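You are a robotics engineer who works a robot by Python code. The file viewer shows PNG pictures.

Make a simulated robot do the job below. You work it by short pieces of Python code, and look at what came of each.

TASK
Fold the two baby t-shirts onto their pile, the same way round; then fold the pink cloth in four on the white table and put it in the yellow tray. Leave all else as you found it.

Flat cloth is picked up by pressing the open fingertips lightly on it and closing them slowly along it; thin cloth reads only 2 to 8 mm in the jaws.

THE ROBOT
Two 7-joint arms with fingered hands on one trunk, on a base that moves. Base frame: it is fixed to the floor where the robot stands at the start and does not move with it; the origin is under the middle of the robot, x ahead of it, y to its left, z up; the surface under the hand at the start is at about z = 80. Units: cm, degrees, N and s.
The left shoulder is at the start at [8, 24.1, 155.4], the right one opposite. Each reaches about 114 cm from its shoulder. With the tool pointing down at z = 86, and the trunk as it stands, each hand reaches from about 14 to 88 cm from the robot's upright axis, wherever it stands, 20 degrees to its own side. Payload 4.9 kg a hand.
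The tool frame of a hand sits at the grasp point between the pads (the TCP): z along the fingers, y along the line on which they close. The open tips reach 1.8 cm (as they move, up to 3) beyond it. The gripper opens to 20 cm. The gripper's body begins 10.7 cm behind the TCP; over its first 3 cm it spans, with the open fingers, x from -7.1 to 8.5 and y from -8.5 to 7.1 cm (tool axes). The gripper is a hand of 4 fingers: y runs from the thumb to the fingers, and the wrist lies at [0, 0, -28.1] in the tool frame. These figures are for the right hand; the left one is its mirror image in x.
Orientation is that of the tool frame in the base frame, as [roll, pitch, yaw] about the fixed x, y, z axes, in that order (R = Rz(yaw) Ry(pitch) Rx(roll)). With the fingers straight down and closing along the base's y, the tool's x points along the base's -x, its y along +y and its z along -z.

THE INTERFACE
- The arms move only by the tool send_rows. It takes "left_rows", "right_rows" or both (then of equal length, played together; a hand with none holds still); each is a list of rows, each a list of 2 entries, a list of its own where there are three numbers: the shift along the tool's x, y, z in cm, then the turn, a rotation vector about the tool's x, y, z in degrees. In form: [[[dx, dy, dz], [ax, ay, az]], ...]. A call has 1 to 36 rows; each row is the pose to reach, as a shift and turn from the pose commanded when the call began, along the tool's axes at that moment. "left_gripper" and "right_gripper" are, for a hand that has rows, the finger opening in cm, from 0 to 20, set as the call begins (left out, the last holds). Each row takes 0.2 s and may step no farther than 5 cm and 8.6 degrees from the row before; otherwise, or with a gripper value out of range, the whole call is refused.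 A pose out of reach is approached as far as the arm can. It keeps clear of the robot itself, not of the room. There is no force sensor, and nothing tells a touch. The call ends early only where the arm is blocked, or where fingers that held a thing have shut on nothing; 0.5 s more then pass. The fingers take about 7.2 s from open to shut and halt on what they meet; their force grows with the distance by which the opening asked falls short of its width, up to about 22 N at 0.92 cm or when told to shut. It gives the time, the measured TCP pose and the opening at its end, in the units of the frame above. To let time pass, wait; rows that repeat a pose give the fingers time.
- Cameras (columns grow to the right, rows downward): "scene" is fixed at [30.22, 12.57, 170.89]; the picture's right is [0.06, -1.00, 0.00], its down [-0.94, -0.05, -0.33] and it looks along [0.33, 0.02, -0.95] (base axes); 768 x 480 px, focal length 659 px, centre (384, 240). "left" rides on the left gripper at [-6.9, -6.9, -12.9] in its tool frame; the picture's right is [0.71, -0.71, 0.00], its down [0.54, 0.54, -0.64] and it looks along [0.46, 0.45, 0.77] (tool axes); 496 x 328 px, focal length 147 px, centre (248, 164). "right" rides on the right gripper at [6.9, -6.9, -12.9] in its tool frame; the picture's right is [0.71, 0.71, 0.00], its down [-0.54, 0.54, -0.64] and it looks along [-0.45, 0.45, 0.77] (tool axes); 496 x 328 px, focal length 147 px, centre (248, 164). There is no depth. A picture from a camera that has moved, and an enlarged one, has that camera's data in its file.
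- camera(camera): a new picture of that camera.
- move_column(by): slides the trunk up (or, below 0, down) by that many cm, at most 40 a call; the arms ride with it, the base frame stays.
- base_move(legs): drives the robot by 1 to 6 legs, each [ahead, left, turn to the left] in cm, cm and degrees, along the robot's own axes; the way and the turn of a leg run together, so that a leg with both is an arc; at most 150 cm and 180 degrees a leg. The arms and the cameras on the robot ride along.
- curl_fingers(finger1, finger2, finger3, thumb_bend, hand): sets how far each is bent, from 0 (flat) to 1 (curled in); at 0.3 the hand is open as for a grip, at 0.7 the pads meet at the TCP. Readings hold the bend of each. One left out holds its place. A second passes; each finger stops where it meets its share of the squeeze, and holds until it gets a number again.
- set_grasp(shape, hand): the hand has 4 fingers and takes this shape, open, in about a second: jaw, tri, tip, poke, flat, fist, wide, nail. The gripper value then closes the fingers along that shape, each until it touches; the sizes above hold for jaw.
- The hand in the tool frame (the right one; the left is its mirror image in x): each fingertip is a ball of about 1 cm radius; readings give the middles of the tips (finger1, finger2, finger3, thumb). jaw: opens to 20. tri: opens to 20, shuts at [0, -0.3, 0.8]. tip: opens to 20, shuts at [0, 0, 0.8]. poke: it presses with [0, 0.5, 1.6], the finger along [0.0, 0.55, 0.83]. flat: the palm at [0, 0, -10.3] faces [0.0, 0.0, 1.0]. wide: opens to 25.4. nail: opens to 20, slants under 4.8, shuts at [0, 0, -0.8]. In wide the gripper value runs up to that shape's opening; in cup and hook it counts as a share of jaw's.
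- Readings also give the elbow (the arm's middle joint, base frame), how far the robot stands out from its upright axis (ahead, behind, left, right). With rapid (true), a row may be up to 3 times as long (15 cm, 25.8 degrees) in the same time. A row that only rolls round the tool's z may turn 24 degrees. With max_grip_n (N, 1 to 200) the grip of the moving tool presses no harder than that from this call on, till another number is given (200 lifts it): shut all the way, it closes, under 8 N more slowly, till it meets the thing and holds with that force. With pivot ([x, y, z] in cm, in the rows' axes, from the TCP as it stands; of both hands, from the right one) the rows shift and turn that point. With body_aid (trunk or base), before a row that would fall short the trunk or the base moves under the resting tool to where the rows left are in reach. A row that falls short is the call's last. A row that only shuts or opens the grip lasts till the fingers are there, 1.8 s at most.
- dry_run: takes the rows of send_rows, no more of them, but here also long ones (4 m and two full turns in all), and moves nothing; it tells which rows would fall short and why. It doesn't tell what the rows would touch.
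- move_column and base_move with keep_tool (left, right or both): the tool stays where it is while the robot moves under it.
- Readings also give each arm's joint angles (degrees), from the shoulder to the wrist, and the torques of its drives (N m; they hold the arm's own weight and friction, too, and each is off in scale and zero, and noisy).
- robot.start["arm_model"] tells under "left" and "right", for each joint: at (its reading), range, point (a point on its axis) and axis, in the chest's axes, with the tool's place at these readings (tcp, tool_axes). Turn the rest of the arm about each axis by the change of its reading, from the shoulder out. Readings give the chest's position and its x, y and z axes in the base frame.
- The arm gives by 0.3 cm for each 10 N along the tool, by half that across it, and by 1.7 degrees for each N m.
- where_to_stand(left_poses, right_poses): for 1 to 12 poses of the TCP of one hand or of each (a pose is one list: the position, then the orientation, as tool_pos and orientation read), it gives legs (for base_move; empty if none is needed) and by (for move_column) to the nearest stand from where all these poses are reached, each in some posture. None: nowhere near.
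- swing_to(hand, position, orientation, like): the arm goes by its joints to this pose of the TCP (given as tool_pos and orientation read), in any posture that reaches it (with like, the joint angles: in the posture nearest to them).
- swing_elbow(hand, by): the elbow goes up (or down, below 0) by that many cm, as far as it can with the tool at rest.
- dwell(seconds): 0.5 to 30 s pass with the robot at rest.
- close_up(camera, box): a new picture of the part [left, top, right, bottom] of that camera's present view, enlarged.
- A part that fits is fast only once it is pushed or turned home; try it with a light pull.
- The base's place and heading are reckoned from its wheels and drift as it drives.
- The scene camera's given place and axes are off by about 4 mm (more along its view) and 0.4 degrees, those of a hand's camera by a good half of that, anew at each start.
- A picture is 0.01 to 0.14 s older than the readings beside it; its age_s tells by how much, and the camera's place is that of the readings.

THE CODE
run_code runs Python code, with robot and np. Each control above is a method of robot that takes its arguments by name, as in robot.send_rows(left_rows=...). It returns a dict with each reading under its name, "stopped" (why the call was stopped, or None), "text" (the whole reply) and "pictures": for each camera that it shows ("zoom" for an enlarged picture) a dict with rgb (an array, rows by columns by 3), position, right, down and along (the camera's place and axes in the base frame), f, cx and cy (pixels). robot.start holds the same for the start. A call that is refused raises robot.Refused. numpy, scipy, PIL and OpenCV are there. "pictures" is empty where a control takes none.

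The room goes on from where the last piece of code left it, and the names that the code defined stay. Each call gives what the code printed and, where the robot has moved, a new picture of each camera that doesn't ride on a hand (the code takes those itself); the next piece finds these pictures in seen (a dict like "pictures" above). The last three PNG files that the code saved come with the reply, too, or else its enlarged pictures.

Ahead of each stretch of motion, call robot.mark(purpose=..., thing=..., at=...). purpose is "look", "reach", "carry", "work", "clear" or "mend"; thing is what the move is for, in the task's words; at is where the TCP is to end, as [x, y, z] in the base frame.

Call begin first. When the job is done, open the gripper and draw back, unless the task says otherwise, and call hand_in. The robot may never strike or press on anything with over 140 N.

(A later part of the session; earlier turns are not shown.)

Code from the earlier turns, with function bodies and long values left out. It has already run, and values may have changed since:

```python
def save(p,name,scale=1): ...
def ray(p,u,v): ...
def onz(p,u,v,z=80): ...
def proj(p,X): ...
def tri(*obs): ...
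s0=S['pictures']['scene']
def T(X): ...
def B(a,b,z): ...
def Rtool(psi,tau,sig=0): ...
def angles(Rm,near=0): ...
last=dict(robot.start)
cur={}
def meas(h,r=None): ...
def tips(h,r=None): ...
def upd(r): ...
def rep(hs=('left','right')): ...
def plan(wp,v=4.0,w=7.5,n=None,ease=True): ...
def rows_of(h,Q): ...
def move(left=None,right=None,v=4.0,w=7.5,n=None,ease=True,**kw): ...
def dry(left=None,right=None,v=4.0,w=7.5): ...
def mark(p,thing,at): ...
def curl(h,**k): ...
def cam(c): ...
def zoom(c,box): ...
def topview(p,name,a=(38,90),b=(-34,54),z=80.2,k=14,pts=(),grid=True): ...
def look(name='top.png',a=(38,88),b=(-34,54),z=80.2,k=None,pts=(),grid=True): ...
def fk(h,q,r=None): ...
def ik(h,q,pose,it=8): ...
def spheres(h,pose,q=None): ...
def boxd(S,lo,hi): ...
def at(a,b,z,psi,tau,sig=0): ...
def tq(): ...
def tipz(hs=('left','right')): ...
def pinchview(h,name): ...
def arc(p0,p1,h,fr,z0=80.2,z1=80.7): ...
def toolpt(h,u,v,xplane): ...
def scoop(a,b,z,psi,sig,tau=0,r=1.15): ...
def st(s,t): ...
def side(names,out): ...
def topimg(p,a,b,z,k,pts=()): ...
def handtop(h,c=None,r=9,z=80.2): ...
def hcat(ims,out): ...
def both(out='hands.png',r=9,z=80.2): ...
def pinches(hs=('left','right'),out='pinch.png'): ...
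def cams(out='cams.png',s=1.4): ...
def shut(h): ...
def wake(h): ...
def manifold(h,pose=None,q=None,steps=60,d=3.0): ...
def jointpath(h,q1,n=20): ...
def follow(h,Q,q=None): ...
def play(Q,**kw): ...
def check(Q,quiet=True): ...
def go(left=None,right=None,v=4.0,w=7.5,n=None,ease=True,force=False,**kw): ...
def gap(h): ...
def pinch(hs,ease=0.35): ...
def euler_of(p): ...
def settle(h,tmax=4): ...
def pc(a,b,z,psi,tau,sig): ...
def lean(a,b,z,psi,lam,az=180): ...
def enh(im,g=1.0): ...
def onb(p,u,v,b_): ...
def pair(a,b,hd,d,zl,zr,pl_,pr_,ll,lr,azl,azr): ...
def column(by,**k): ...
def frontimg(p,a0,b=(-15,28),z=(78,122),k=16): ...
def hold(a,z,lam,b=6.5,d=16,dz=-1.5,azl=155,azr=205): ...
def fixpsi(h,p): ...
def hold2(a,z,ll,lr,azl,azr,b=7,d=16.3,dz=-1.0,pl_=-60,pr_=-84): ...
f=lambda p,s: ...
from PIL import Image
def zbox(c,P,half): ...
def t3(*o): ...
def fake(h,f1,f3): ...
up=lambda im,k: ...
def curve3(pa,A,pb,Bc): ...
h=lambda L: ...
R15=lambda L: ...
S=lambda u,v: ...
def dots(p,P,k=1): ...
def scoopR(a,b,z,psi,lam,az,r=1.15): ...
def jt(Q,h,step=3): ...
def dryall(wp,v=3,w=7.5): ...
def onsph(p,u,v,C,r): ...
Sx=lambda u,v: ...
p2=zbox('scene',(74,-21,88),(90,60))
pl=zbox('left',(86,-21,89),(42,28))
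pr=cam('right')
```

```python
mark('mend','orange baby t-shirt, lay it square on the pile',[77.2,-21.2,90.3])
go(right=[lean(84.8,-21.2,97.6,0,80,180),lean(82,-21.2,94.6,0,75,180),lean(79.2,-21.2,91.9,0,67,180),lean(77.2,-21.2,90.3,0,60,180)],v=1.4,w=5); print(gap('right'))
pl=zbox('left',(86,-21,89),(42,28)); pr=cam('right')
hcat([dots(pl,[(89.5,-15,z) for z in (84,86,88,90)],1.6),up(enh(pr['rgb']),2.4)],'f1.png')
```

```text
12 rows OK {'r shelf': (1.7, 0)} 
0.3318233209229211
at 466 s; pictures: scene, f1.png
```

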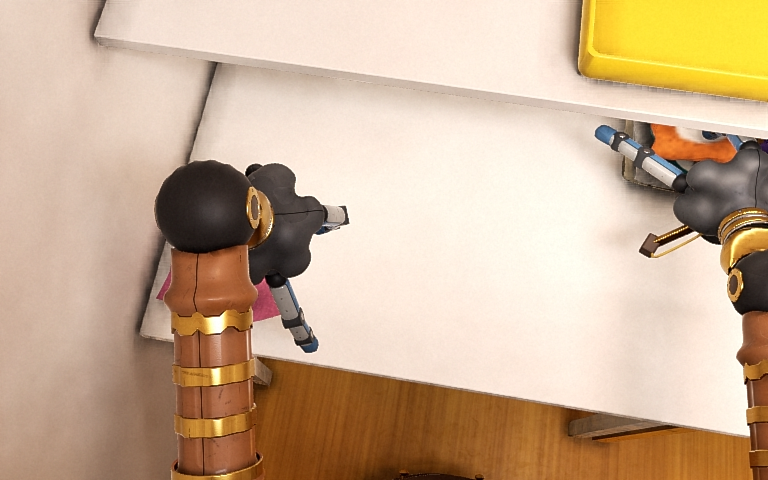

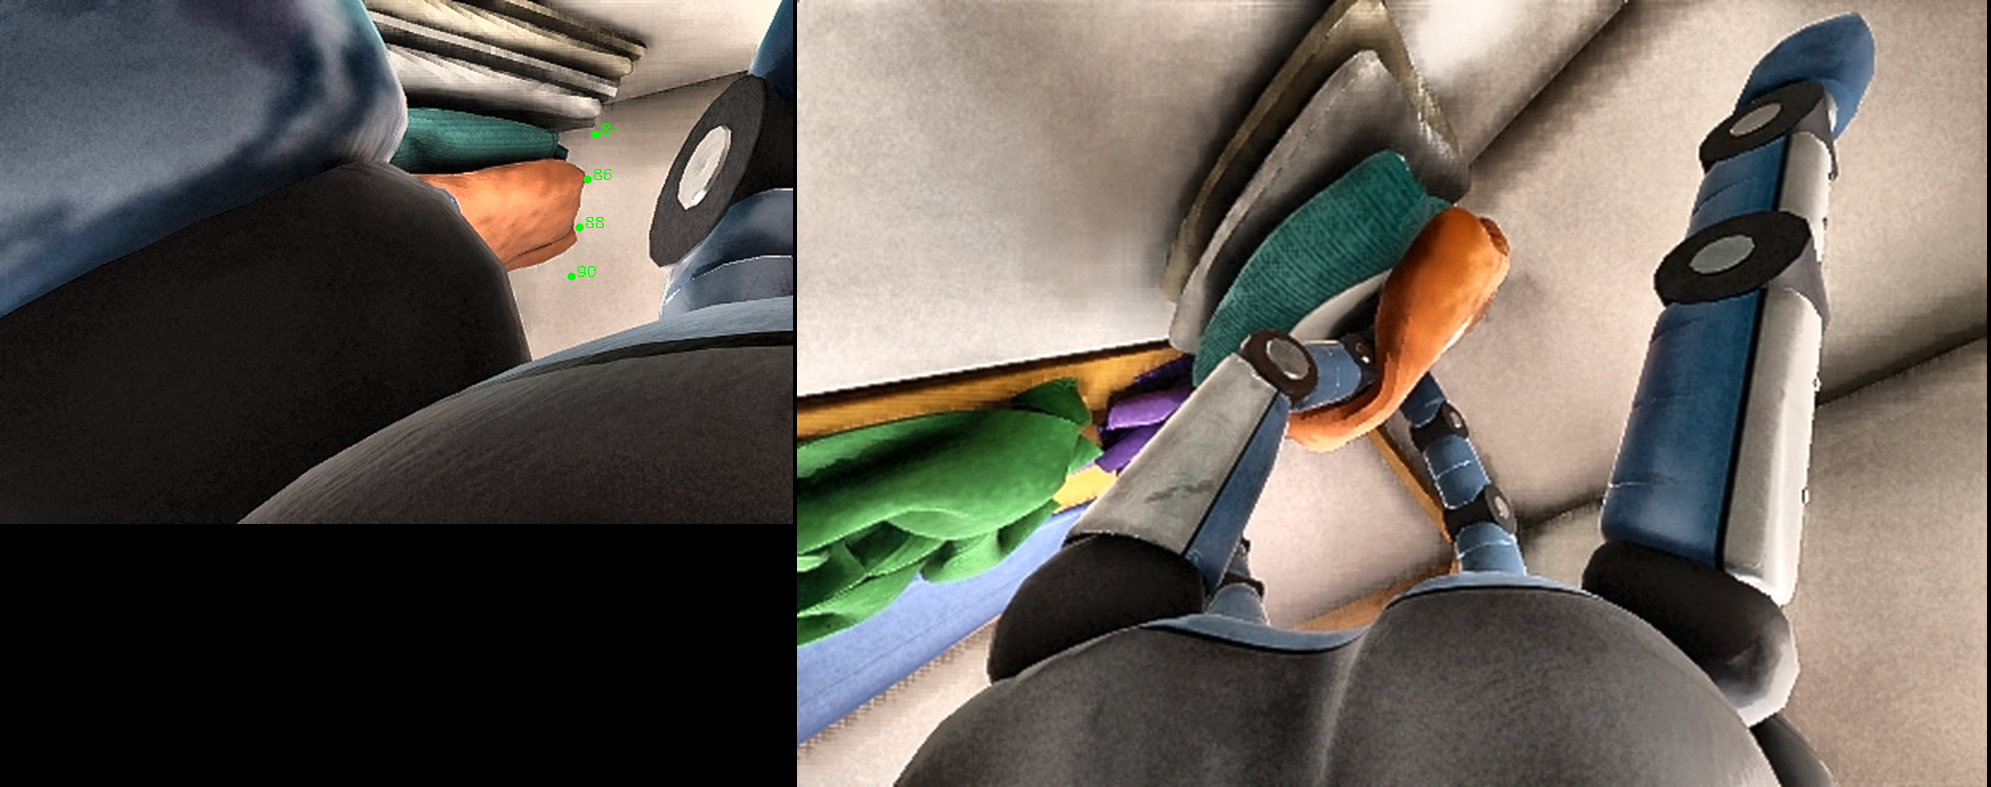

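```python
mark('clear','orange baby t-shirt',[62,-18,91])
curl('right',finger2=0.52,thumb_bend=0.69); upd(robot.dwell(seconds=0.5))
go(right=[scoop(74.8,-21.2,88.85,0,-58),scoop(72,-21.2,88.0,0,-55),scoop(68.5,-21,87.2,0,-52),lean(62,-18,91,0,40,180)],v=1.8,w=5)
pl=zbox('left',(84,-21,89),(42,28)); pr=zbox('right',(79,-21,87),(54,54)); p2=zbox('scene',(76,-21,88),(90,60))
hcat([np.vstack([dots(pl,[(89.5,-15,z) for z in (84,86,88,90)],1),np.array(Image.fromarray(p2['rgb']).resize((496,310)))]),dots(pr,[],2.2)],'f1.png')
```

```text
12 rows OK {}
at 471 s; pictures: scene, f1.png
```

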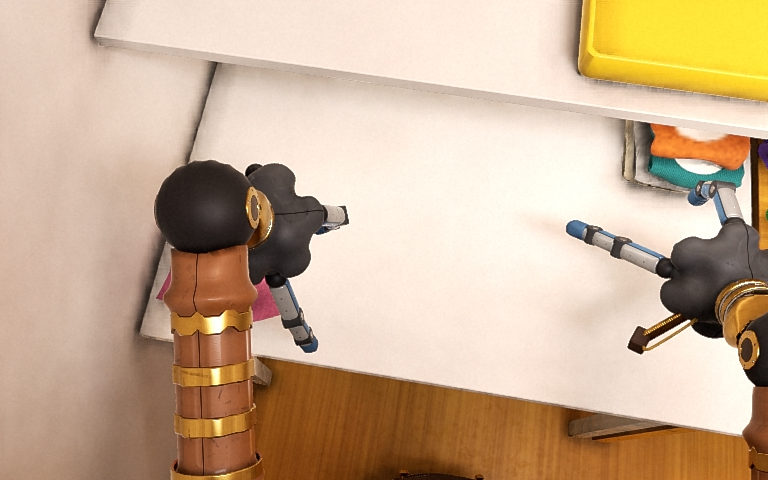

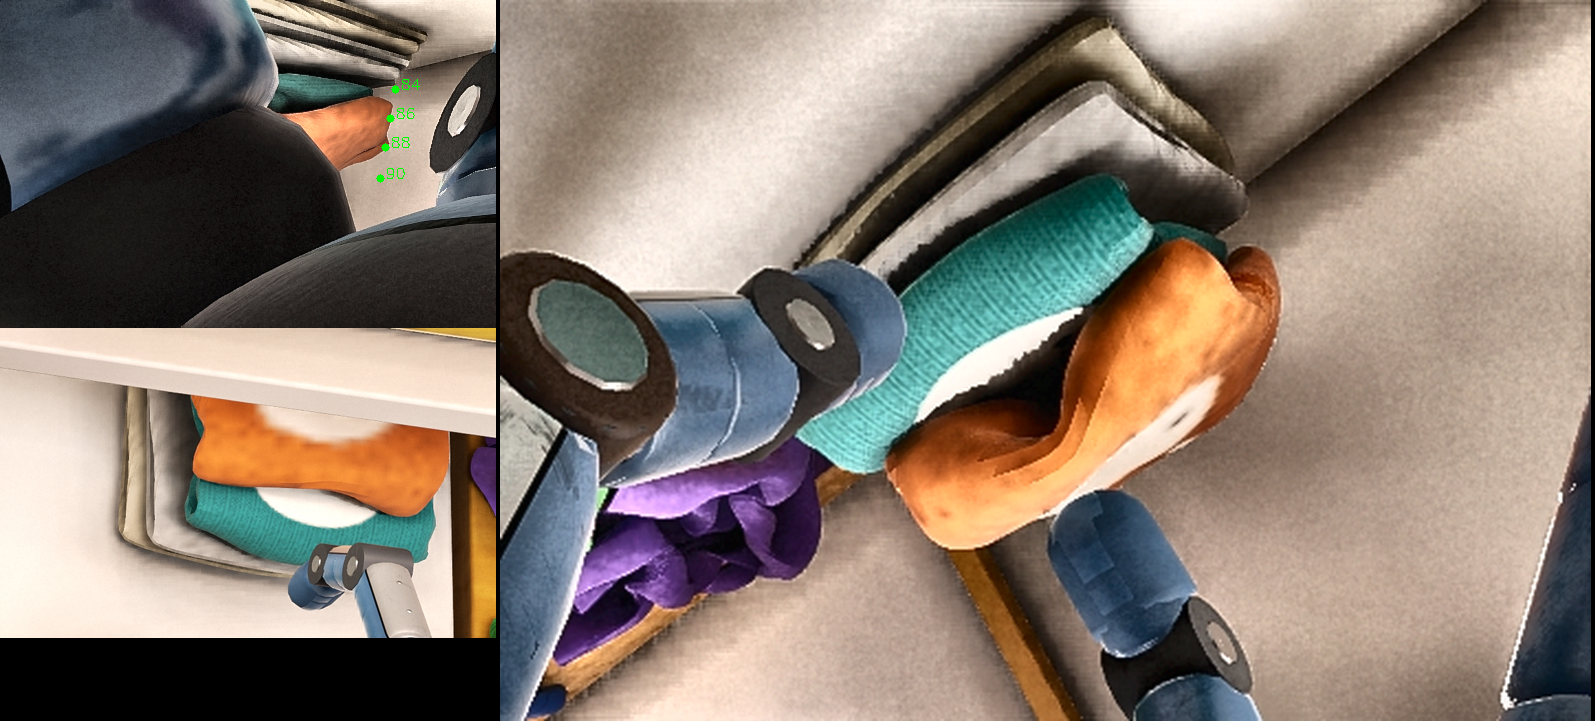

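```python
Rr=lambda u,v:((u-500)/2.2,v/2.2); Sx=lambda u,v:(u*768/496,(v-328)*480/310)
print('near-left',t3((pr,*Rr(1190,242)),(p2,*Sx(194,470))))
print('near-right',t3((pr,*Rr(890,462)),(p2,*Sx(422,514))))
print('arch nose',t3((pr,*Rr(1080,440)),(p2,*Sx(330,490))))
print('teal near-left',t3((pr,*Rr(1115,178)),(p2,*Sx(187,515))))
for z in (90,91,92,93): print('eye',z,T(onz(pr,*Rr(1180,418),z)).round(1),' whale edge',T(onz(p2,*Sx(330,442),z)).round(1))
```

```text
near-left (array([ 76. , -14.7,  87.6]), [[-0.6, 0.9], [-2.1, 0.1]])
near-right (array([ 75.4, -26.6,  87.6]), [[-2.9, 2.6], [-8.5, -3.3]])
arch nose (array([ 74. , -20.2,  91. ]), [[-3.5, 3.8], [-10.4, -2.2]])
teal near-left (array([ 74.5, -15.2,  85.3]), [[-0.9, 1.5], [-3.2, 0.1]])
eye 90 [ 84.4 -19.6  90. ]  whale edge [ 77.4 -21.   90. ]
eye 91 [ 79.3 -18.3  91. ]  whale edge [ 76.8 -20.5  91. ]
eye 92 [ 74.1 -17.1  92. ]  whale edge [ 76.2 -20.1  92. ]
eye 93 [ 68.9 -15.9  93. ]  whale edge [ 75.6 -19.6  93. ]
at 471 s; pictures: none, as the robot has not moved
```

```python
mark('work','orange baby t-shirt, pat it flat',[78,-20.8,90])
curl('right',finger2=0.69,thumb_bend=0.69)
go(right=[scoop(69,-20,93.8,0,-56),scoop(76,-20.7,94.3,0,-62),scoop(77.8,-20.8,92.5,0,-58),scoop(77.4,-20.8,88.6,0,-52)],v=1.8,w=5); tipz(['right'])
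pr0=cam('right')
mark('clear','orange baby t-shirt',[60,-12,92])
go(right=[scoop(77,-20.8,92.3,0,-57),scoop(74,-20.5,93.8,0,-60),scoop(67,-18,93.5,0,-50),lean(60,-14,93,0,35,180)],v=2.2,w=6)
pl=zbox('left',(84,-21,89),(42,28)); pr=zbox('right',(79,-21,87),(48,48)); p2=zbox('scene',(76,-21,88),(90,60))
hcat([np.vstack([dots(pl,[(89.5,-15,z) for z in (84,86,88,90)],1),np.array(Image.fromarray(p2['rgb']).resize((496,310)))]),dots(pr,[],2.2)],'f1.png')
```

```text
15 rows OK {'r shelf': (2.2, 9)} 
   right tip bottoms [89.31 87.58] dz -0.07 dang [0.3 0.3 0.2] gap 0.28 [0.0, 0.69, 0.0, 0.69]
13 rows OK {'r shelf': (2.4, 3)}
at 478 s; pictures: scene, f1.png
```

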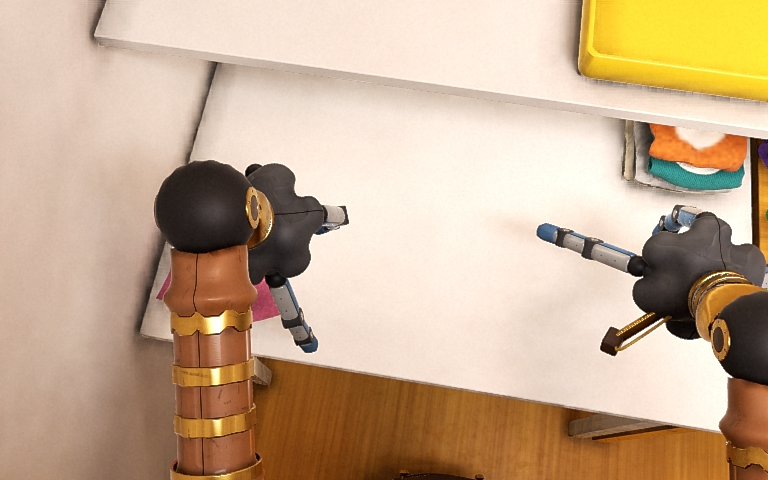

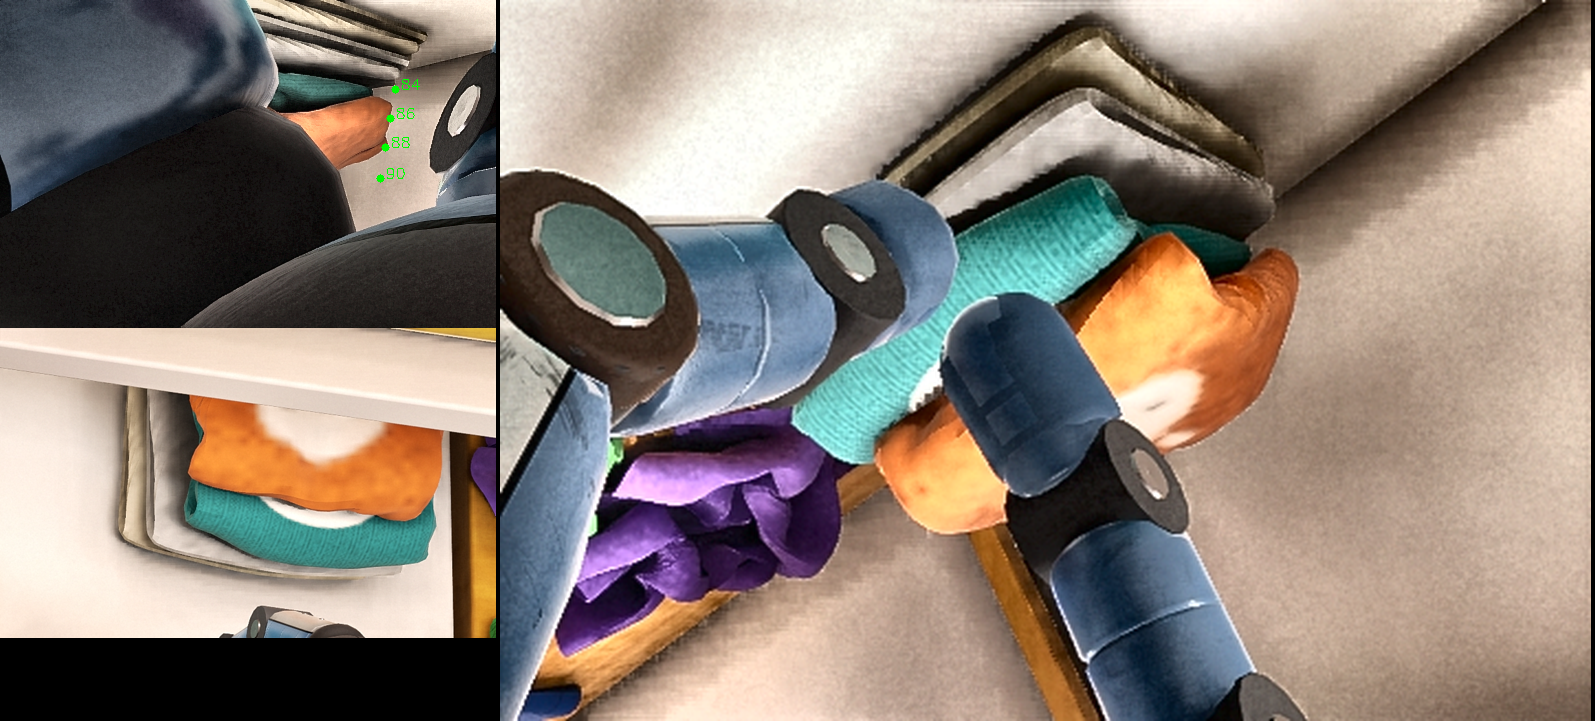

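```python
pl=cam('left'); print(T(pl['position']))
im0=topimg(s0,(40,70),(26,56),80.5,26)
im1=topimg(pl,(40,70),(26,56),80.5,26)
hcat([im0,im1],'g1.png'); hcat([up(enh(pl['rgb']),2.5)],'g2.png')
```

```text
[ 42.19  36.14 102.77]
at 478 s; pictures: g1.png, g2.png
```

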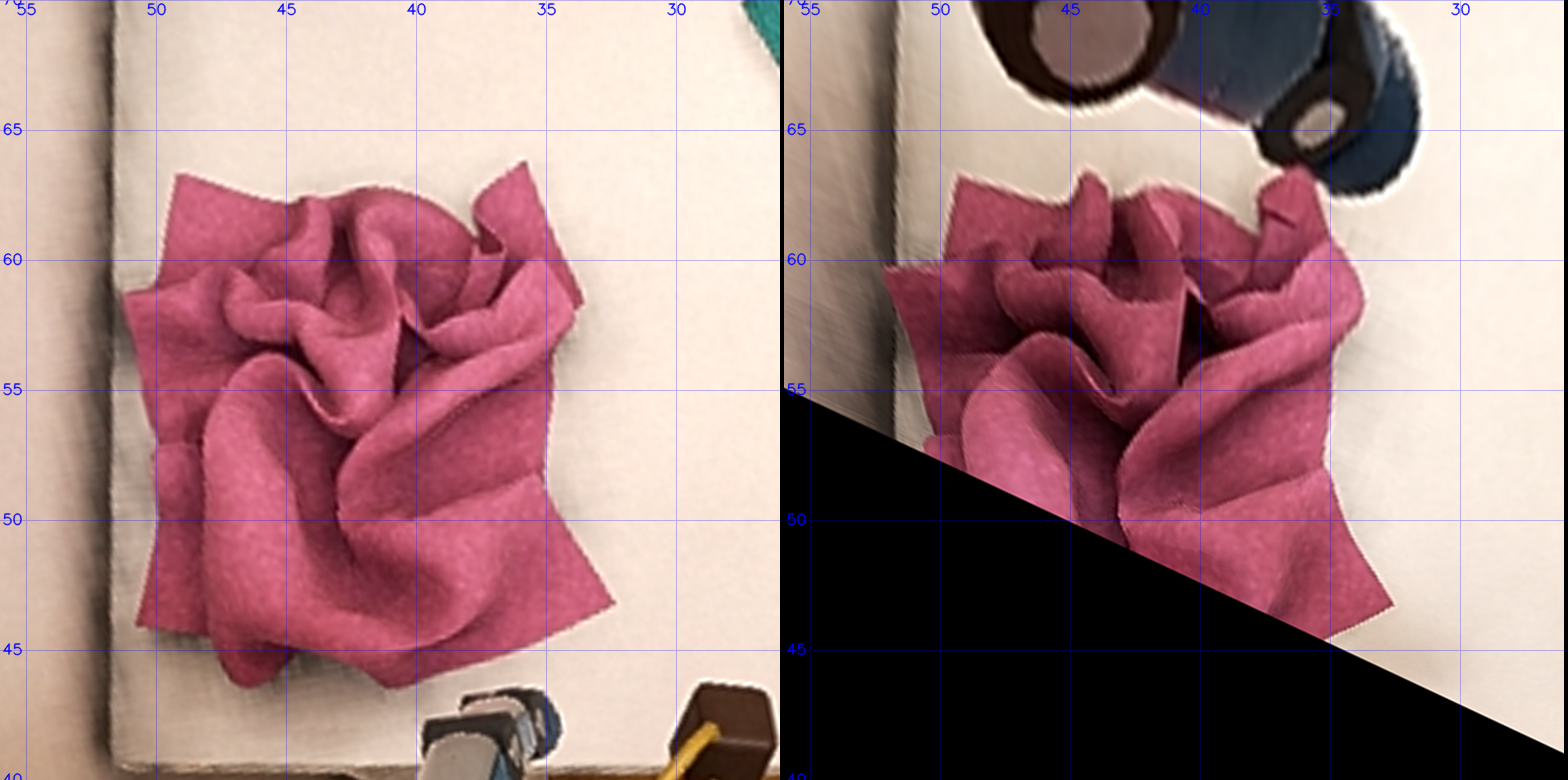

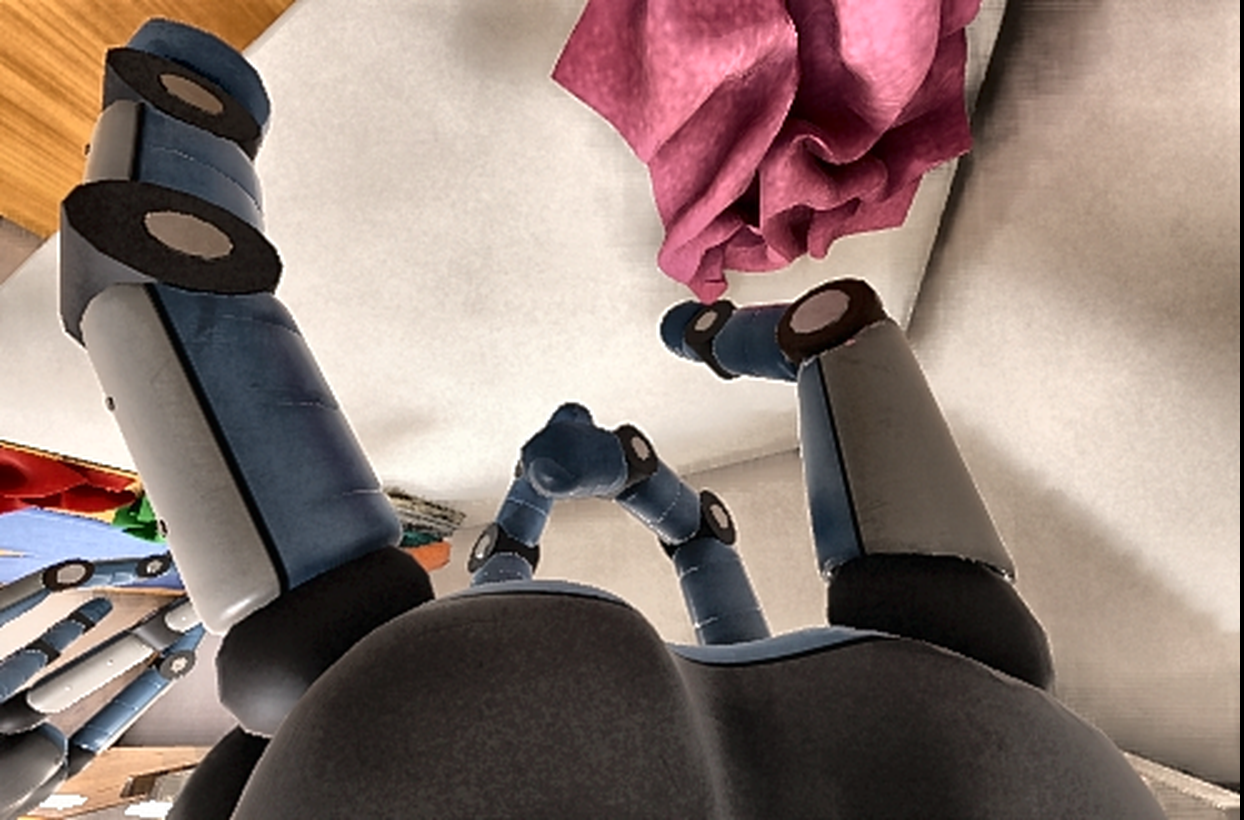

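```python
pl=zbox('left',(60.5,37.5,81),(42,28)); pr=zbox('right',(60.5,37.5,81),(42,28)); ps=zbox('scene',(60.5,37.5,81),(64,42))
hcat([dots(pl,[],2),dots(pr,[],2)],'g1.png'); hcat([dots(ps,[],1.2)],'g2.png')
```

```text
at 478 s; pictures: g1.png, g2.png
```

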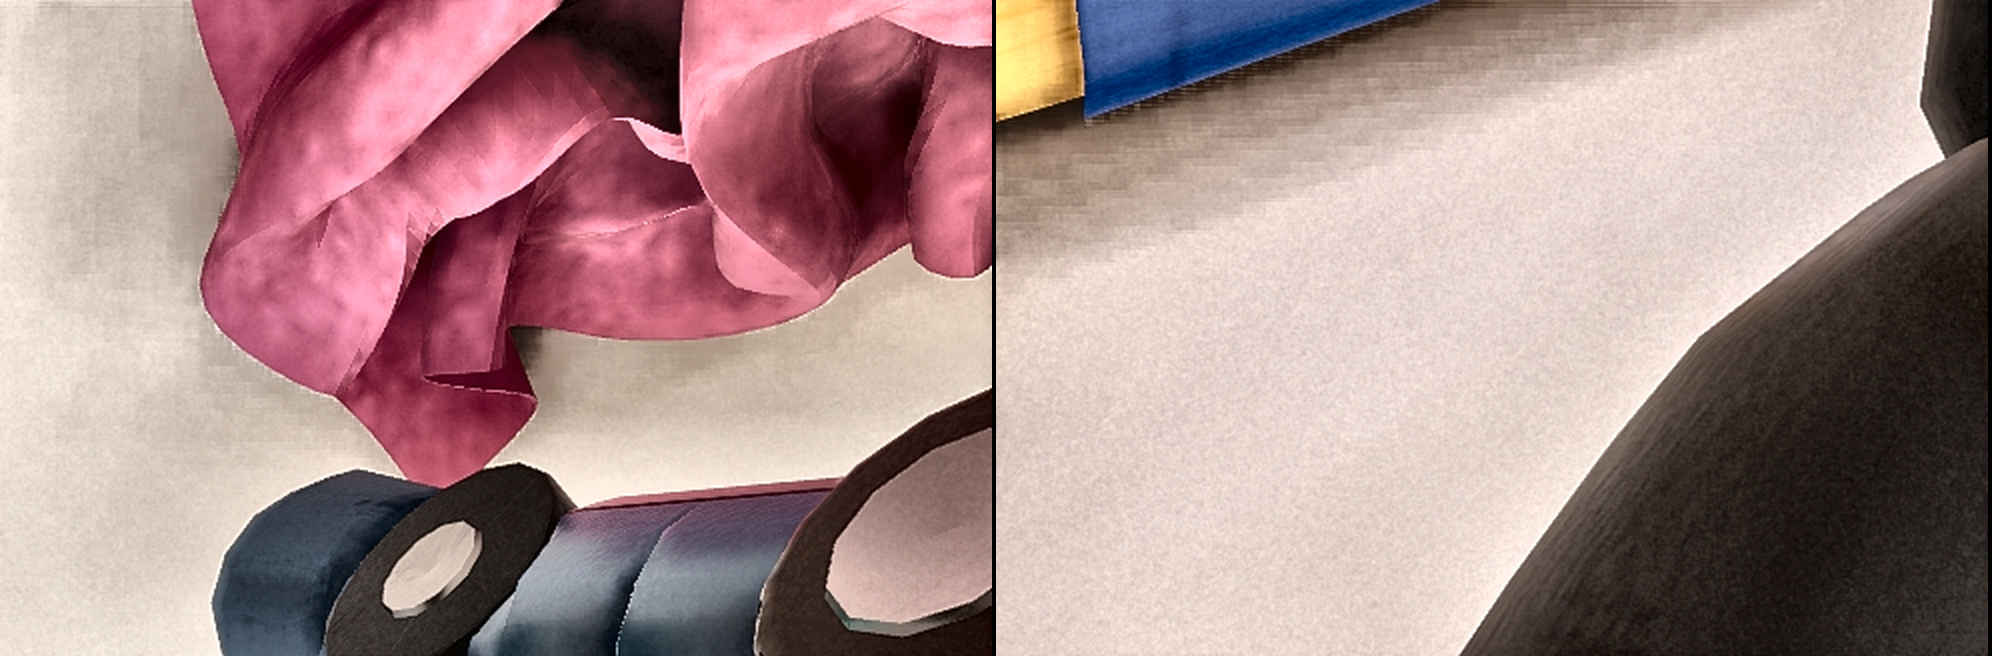

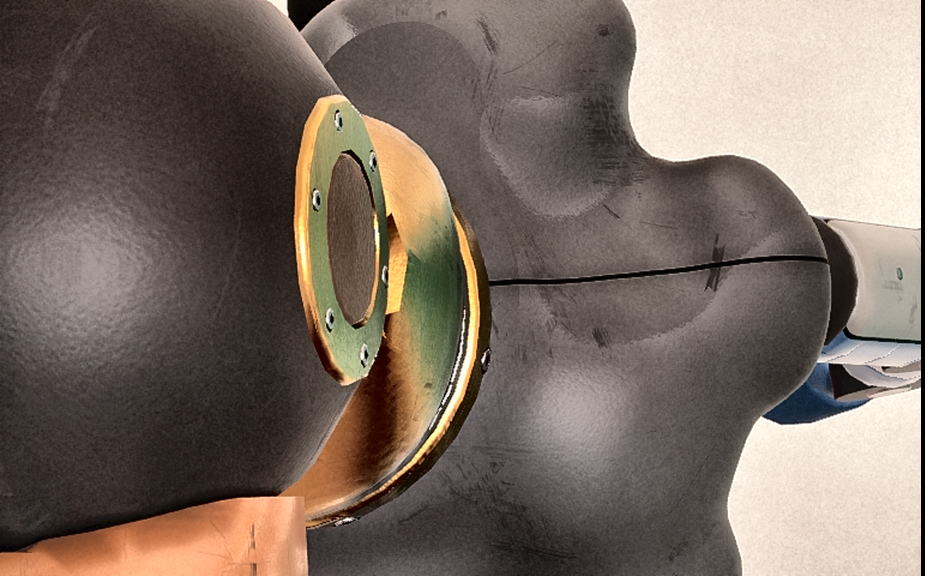

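View /workdir/runs/start0/g1.png

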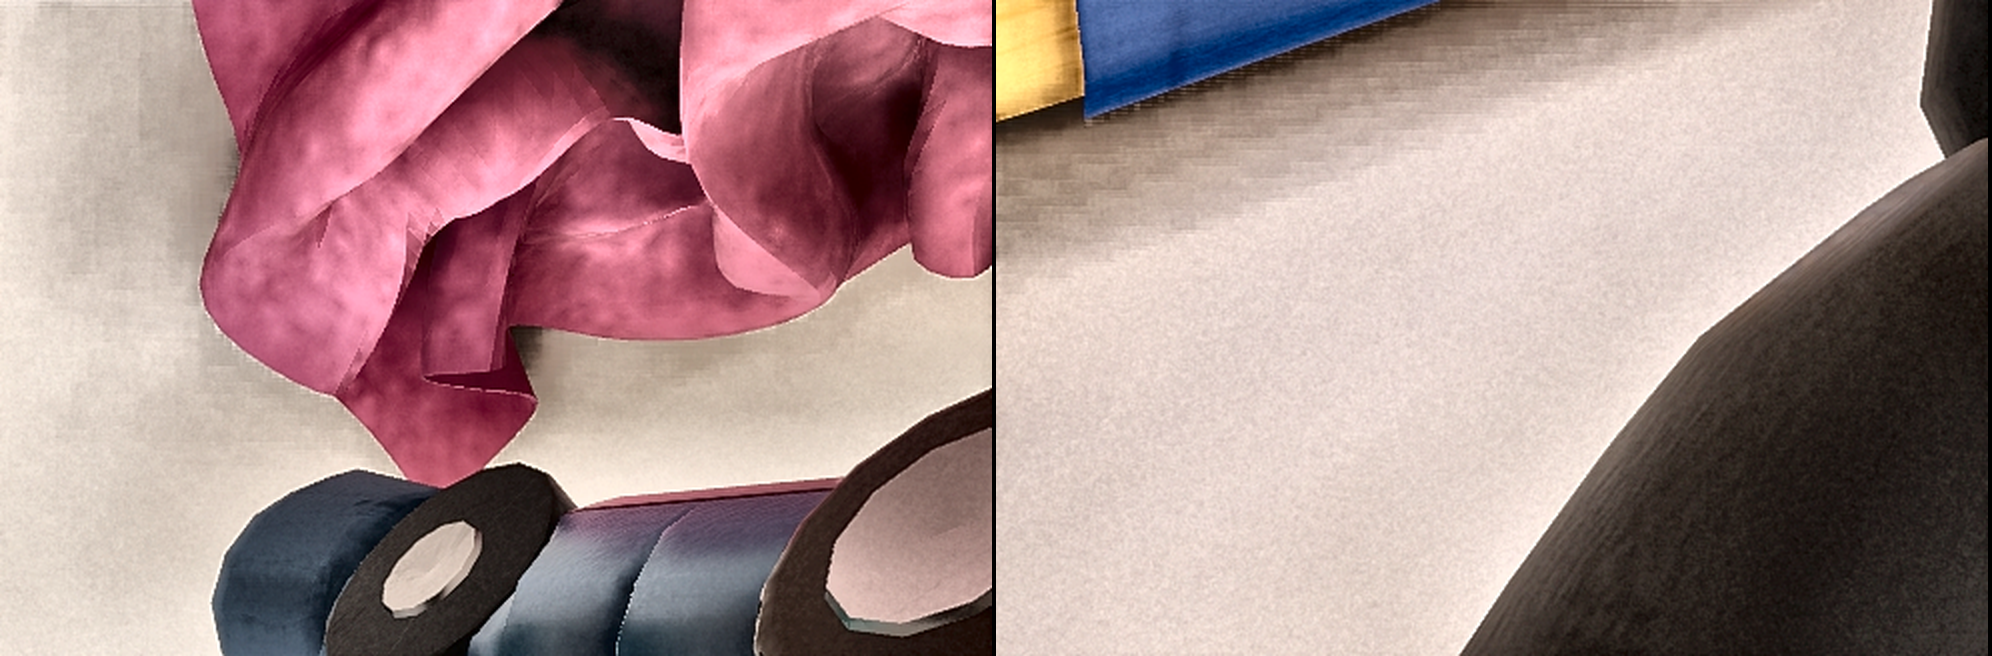

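```python
mark('reach','pink cloth, near right corner',[49.05,35.5,81.5])
curl('left',finger2=0.69,thumb_bend=0.6); curl('right',finger3=1,finger1=0,finger2=0.69,thumb_bend=0.33)
WL=[scoopR(51.5,32.5,90,-100,20,200),scoopR(49.6,34.3,87,-132,26,220),scoopR(49.05,35.5,82.6,-150,30,210)]
WR=[lean(55,-18,94,45,28,185),lean(49,-22,94,95,24,195),lean(44,-24,93,130,24,195)]
Q=plan({'left':WL,'right':WR},v=3,w=7.5); check(Q,quiet=False)
cur0={h:cur[h].copy() for h in cur}
WD=[scoopR(49.05,35.5,81.05,-150,30,210),scoopR(48,15,81.05,-160,30,200),scoopR(46.5,-3,81.05,-175,30,185),scoopR(41.4,-8,81.05,-180,30,180)]
Q2=plan({'left':WL+WD},v=3,w=7.5); cur['right']=WR[-1]; check(Q2,quiet=False); cur.update(cur0); jt(Q2,'left',4)
```

```text
20 rows OK {'l shelf': (8.8, 0), 'l wall': (4.0, 19), 'l table': (3.6, 19), 'l ik': (-0.0, 19), 'l lim': (19.8, 19), 'r shelf': (7.5, 0), 'r wall': (34.1, 7), 'r table': (9.5, 10), 'r ik': (-0.0, 19), 'r lim': (15.0, 19), 'arms': (25.4, 0)} {'left': [-5.0, -17.0, 4.0, 108.0, -12.0, -64.0, -152.0], 'right': [-3.0, -31.0, 11.0, 132.0, 12.0, -79.0, -130.0]}
30 rows OK {'l shelf': (8.8, 0), 'l wall': (4.0, 12), 'l table': (2.0, 13), 'l ik': (-0.0, 29), 'l lim': (19.9, 12), 'arms': (5.6, 29)} {'left': [-23.0, -9.0, -33.0, 97.0, -29.0, -71.0, -126.0]}
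0 [54. 32. 93.] [7, -4, -2, 113, 4, -93, -82] 0.0
4 [52. 33. 91.] [4, -9, -1, 115, -4, -86, -106] 0.0
8 [50. 34. 89.] [-1, -12, -1, 113, -13, -82, -128] 0.0
12 [50. 36. 83.] [-4, -17, 4, 107, -12, -63, -152] 0.0
16 [49. 25. 82.] [-8, -18, -6, 107, -19, -64, -143] 0.0
20 [48. 13. 82.] [-13, -16, -16, 104, -25, -67, -135] 0.0
24 [48.  1. 82.] [-18, -10, -25, 99, -27, -69, -130] 0.0
28 [43. -7. 82.] [-23, -9, -32, 97, -28, -71, -127] 0.0
29 [42. -8. 82.] [-23, -9, -33, 97, -29, -71, -126] 0.0
at 481 s; pictures: scene
```

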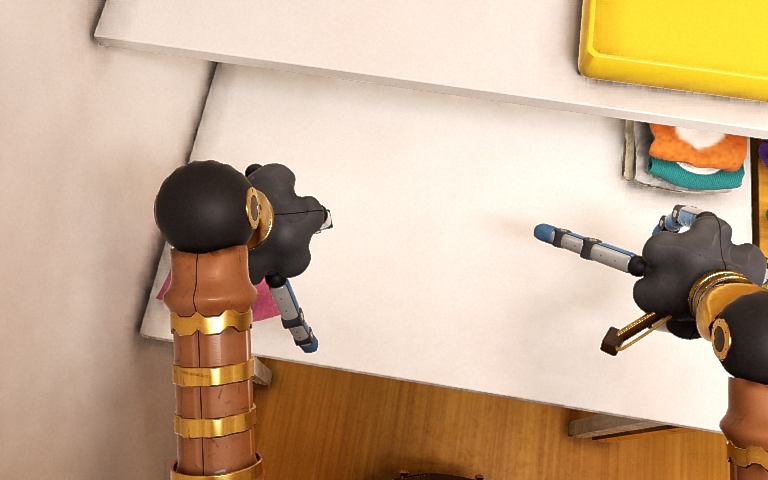

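```python
curl('left',thumb_bend=0.35)
go(left=WL,right=WR,v=3,w=7.5); print(tips('left').round(1))
p=cam('left'); t=tips('left')[1]
im=topimg(zbox('left',(49,37,81),(110,110)),(41,59),(28,46),80.3,30,[t]); hcat([im,up(p['rgb'],1.6)],'g1.png')
```

```text
20 rows OK {'l wall': (4.0, 19)} 
[[42.3 47.5 84.6]
 [49.  35.4 82.3]
 [45.8 36.5 88.7]
 [57.6 40.1 88. ]]
at 487 s; pictures: scene, g1.png
```

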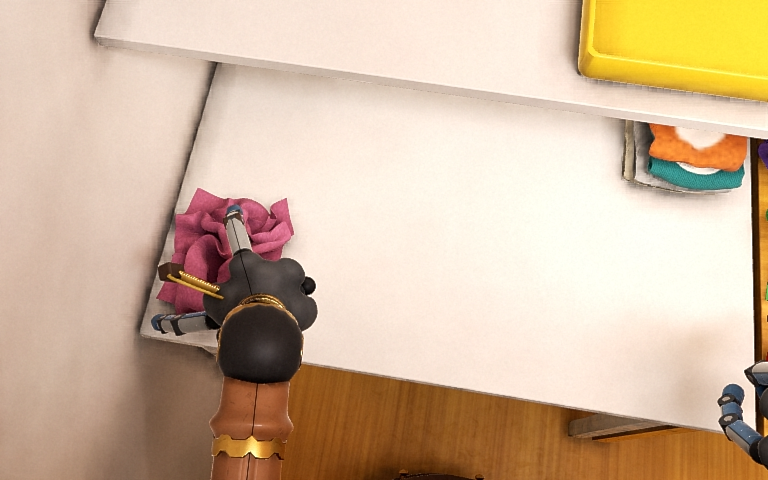

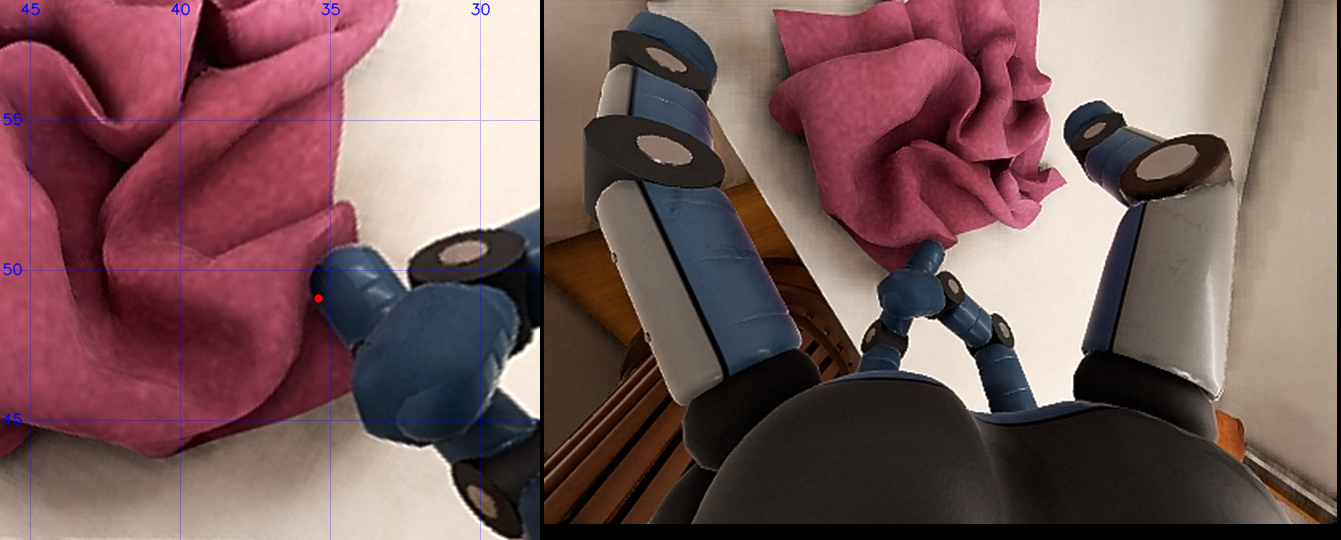

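```python
go(left=[scoopR(48.9,35.3,81.2,-150,30,210)],v=0.8); tipz(['left'])
mark('work','pink cloth, draw it out from the wall',[47,-2,81.8])
go(left=[scoopR(48.3,20,81.2,-158,30,202),scoopR(47.5,5,81.2,-168,30,192),scoopR(46.5,-4,81.2,-176,30,184)],v=2.0); tipz(['left'])
p=look('t.png',a=(34,76),b=(-16,40),pts=[tips('left')[1]]); pl=cam('left')
hcat([np.array(Image.open('t.png').convert('RGB')),up(pl['rgb'],1.6)],'g1.png')
```

```text
4 rows OK {'l wall': (4.0, 0), 'l table': (2.2, 3)} 
   left tip bottoms [80.07 85.68] dz -0.13 dang [-0.3  0.1 -0.1] gap 9.3 [0.07, 0.69, 1.0, 0.36]
22 rows OK {'l table': (2.2, 21)} 
   left tip bottoms [80.09 85.73] dz -0.11 dang [ 0.2 -0.1  0.1] gap 9.3 [0.07, 0.69, 1.0, 0.36]
at 493 s; pictures: scene, t.png, g1.png
```

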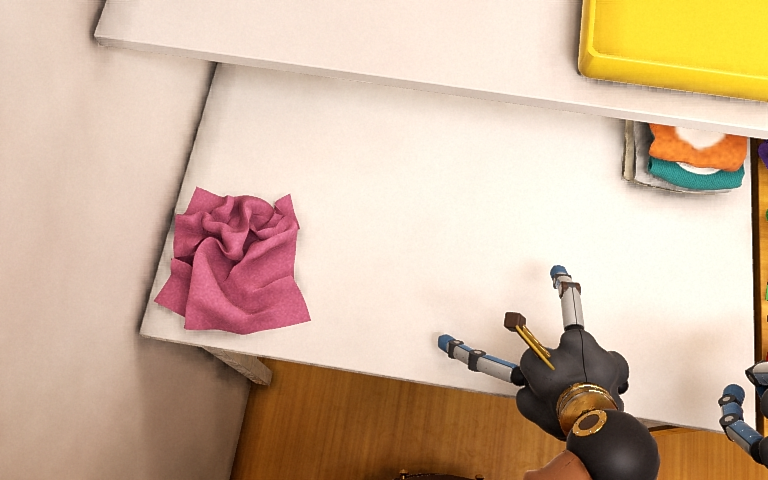

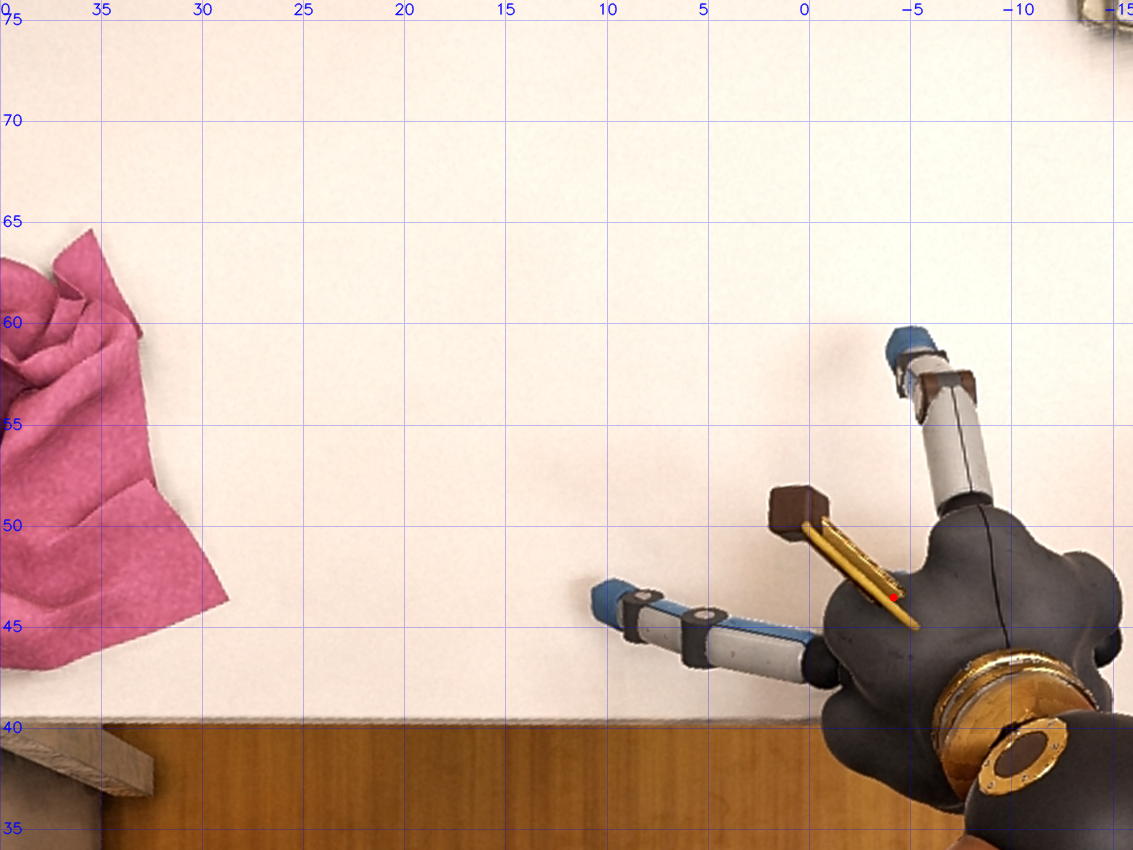

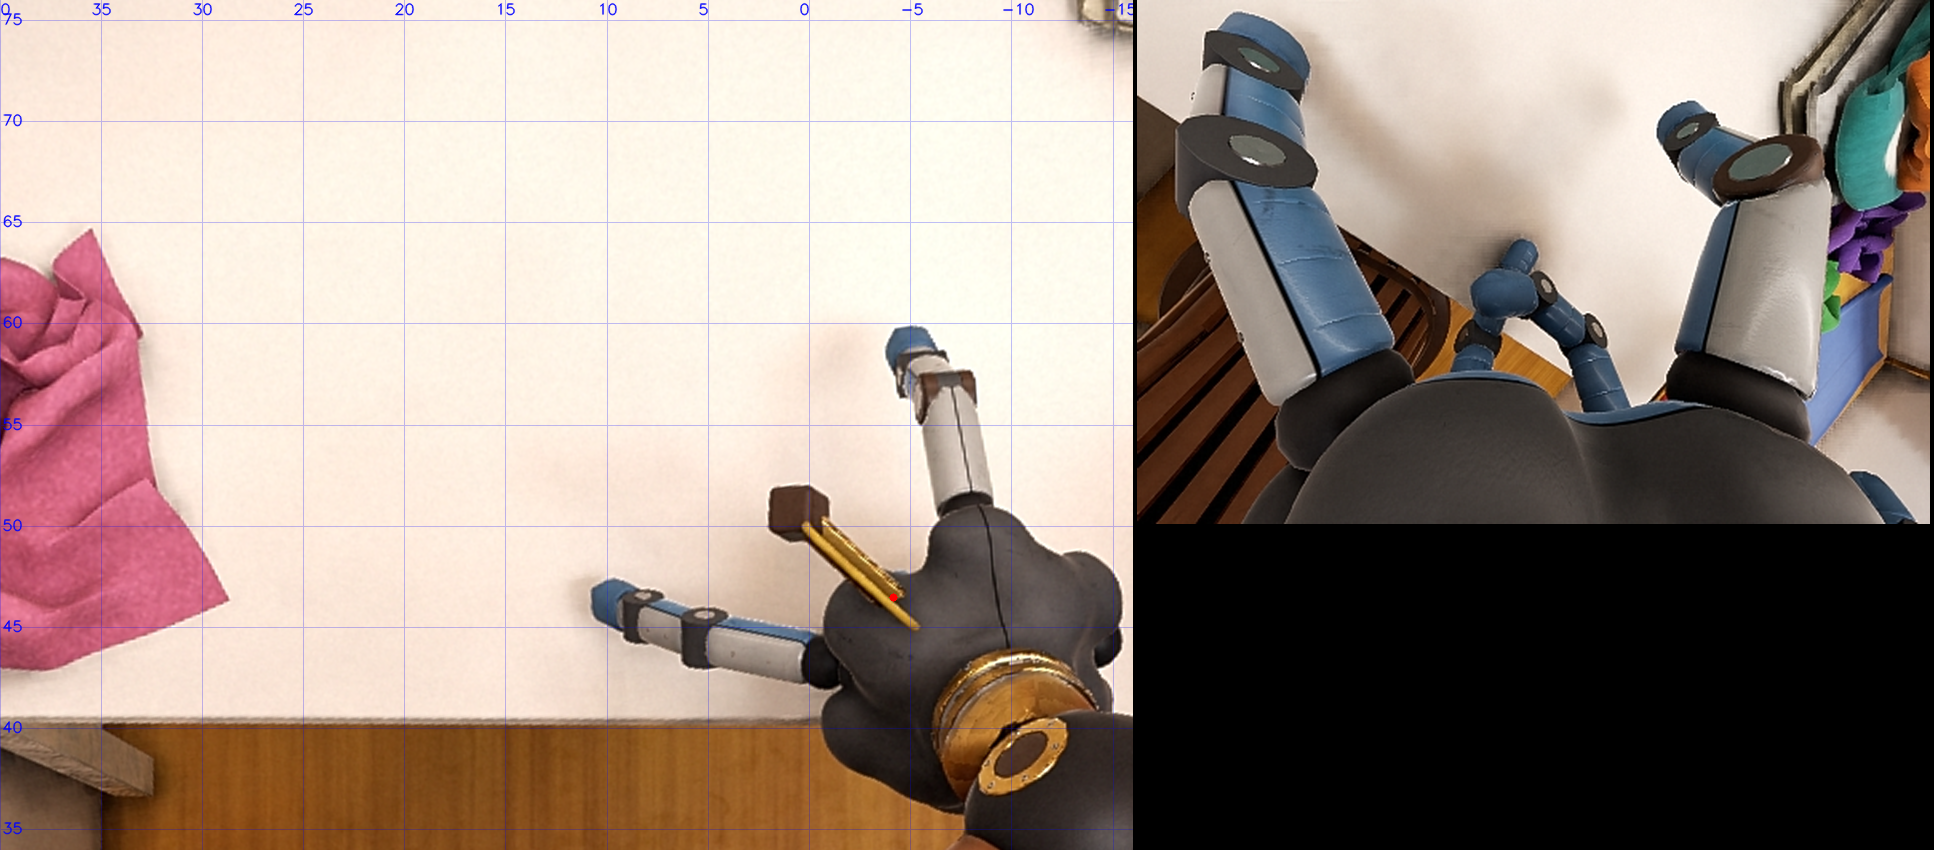

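```python
mark('mend','pink cloth, near right corner',[48.4,32.7,81.5])
go(left=[scoopR(46.8,0,84,-174,30,186),scoopR(48,22,86.5,-157,30,203),scoopR(48.4,31.5,84.5,-150,30,210),scoopR(48.4,32.7,81.0,-150,30,210)],v=3.5); tipz(['left'])
print(last['left_joint torques'] if 'left_joint torques' in last else [k for k in last if 'left' in k])
```

```text
14 rows OK {'l table': (2.0, 13)} 
   left tip bottoms [80.05 85.52] dz -0.14 dang [-0.2 -0.   0.2] gap 9.06 [0.07, 0.7, 1.0, 0.36]
[-0.21, 5.33, 0.17, 13.31, -0.5, 0.65, 0.16]
at 497 s; pictures: scene
```

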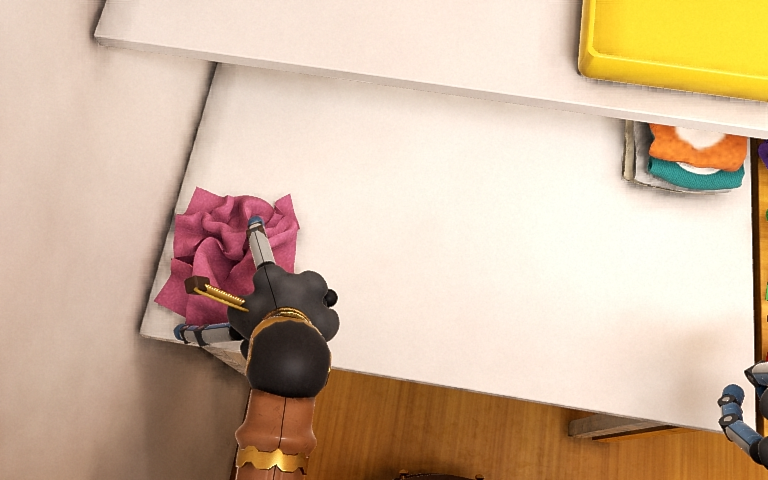

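```python
go(left=[scoopR(48.4,32.7,80.65,-150,30,210)],v=0.8); tipz(['left']); print(last['left_joint torques'],last['left_fingertips'][1])
mark('work','pink cloth, draw it out from the wall',[47,-2,81.5])
go(left=[scoopR(48.1,24,80.65,-155,30,205)],v=1.3); tipz(['left']); print(last['left_joint torques'],last['left_fingertips'][1])
pl=zbox('left',(48,26,80.5),(110,110)); hcat([topimg(pl,(39,57),(18,36),80.2,30,[tips('left')[1]])],'g1.png')
```

```text
1 rows OK {'l table': (1.6, 0)} 
   left tip bottoms [80.03 85.32] dz 0.01 dang [-0.3 -0.   0.2] gap 8.95 [0.07, 0.71, 1.0, 0.36]
[-0.13, 5.18, 0.42, 12.35, -0.22, 0.33, 0.05] [-0.01, 0.85, 0.55]
9 rows OK {'l table': (1.6, 0)} 
   left tip bottoms [79.94 85.21] dz -0.07 dang [-0.1  0.1 -0. ] gap 8.95 [0.07, 0.71, 1.0, 0.36]
[-0.44, 4.68, -0.87, 12.99, -0.27, 0.51, 0.17] [-0.1, 0.85, 0.56]
at 500 s; pictures: scene, g1.png
```

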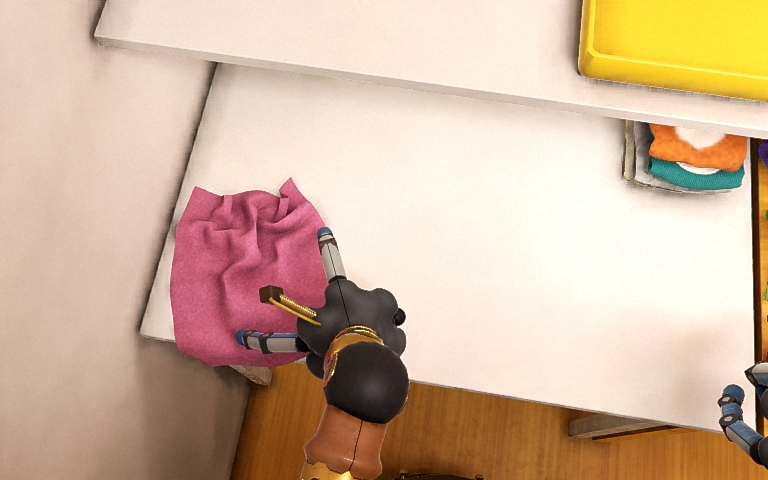

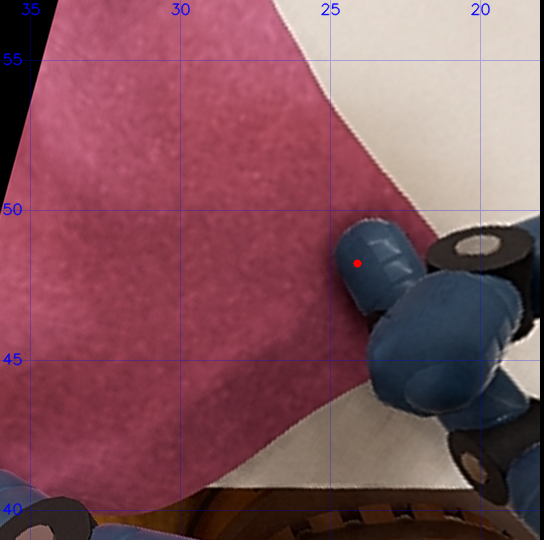

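```python
go(left=[scoopR(50.5,17,80.62,-157,30,203),scoopR(54,11,80.6,-158,30,202)],v=1.6); tipz(['left'])
mark('clear','pink cloth',[52,6,88])
go(left=[scoopR(54,10.8,84,-158,30,202),scoopR(53,8,88,-150,26,208)],v=2.5)
p=look('t.png',a=(30,80),b=(-10,54)); pl=cam('left')
hcat([np.array(Image.open('t.png').convert('RGB')),up(pl['rgb'],1.6)],'g1.png')
```

```text
12 rows OK {'l table': (1.6, 11)} 
   left tip bottoms [79.96 85.14] dz -0.06 dang [-0.3  0.1 -0.2] gap 8.79 [0.07, 0.71, 1.0, 0.36]
6 rows OK {'l table': (2.3, 0)}
at 505 s; pictures: scene, t.png, g1.png
```

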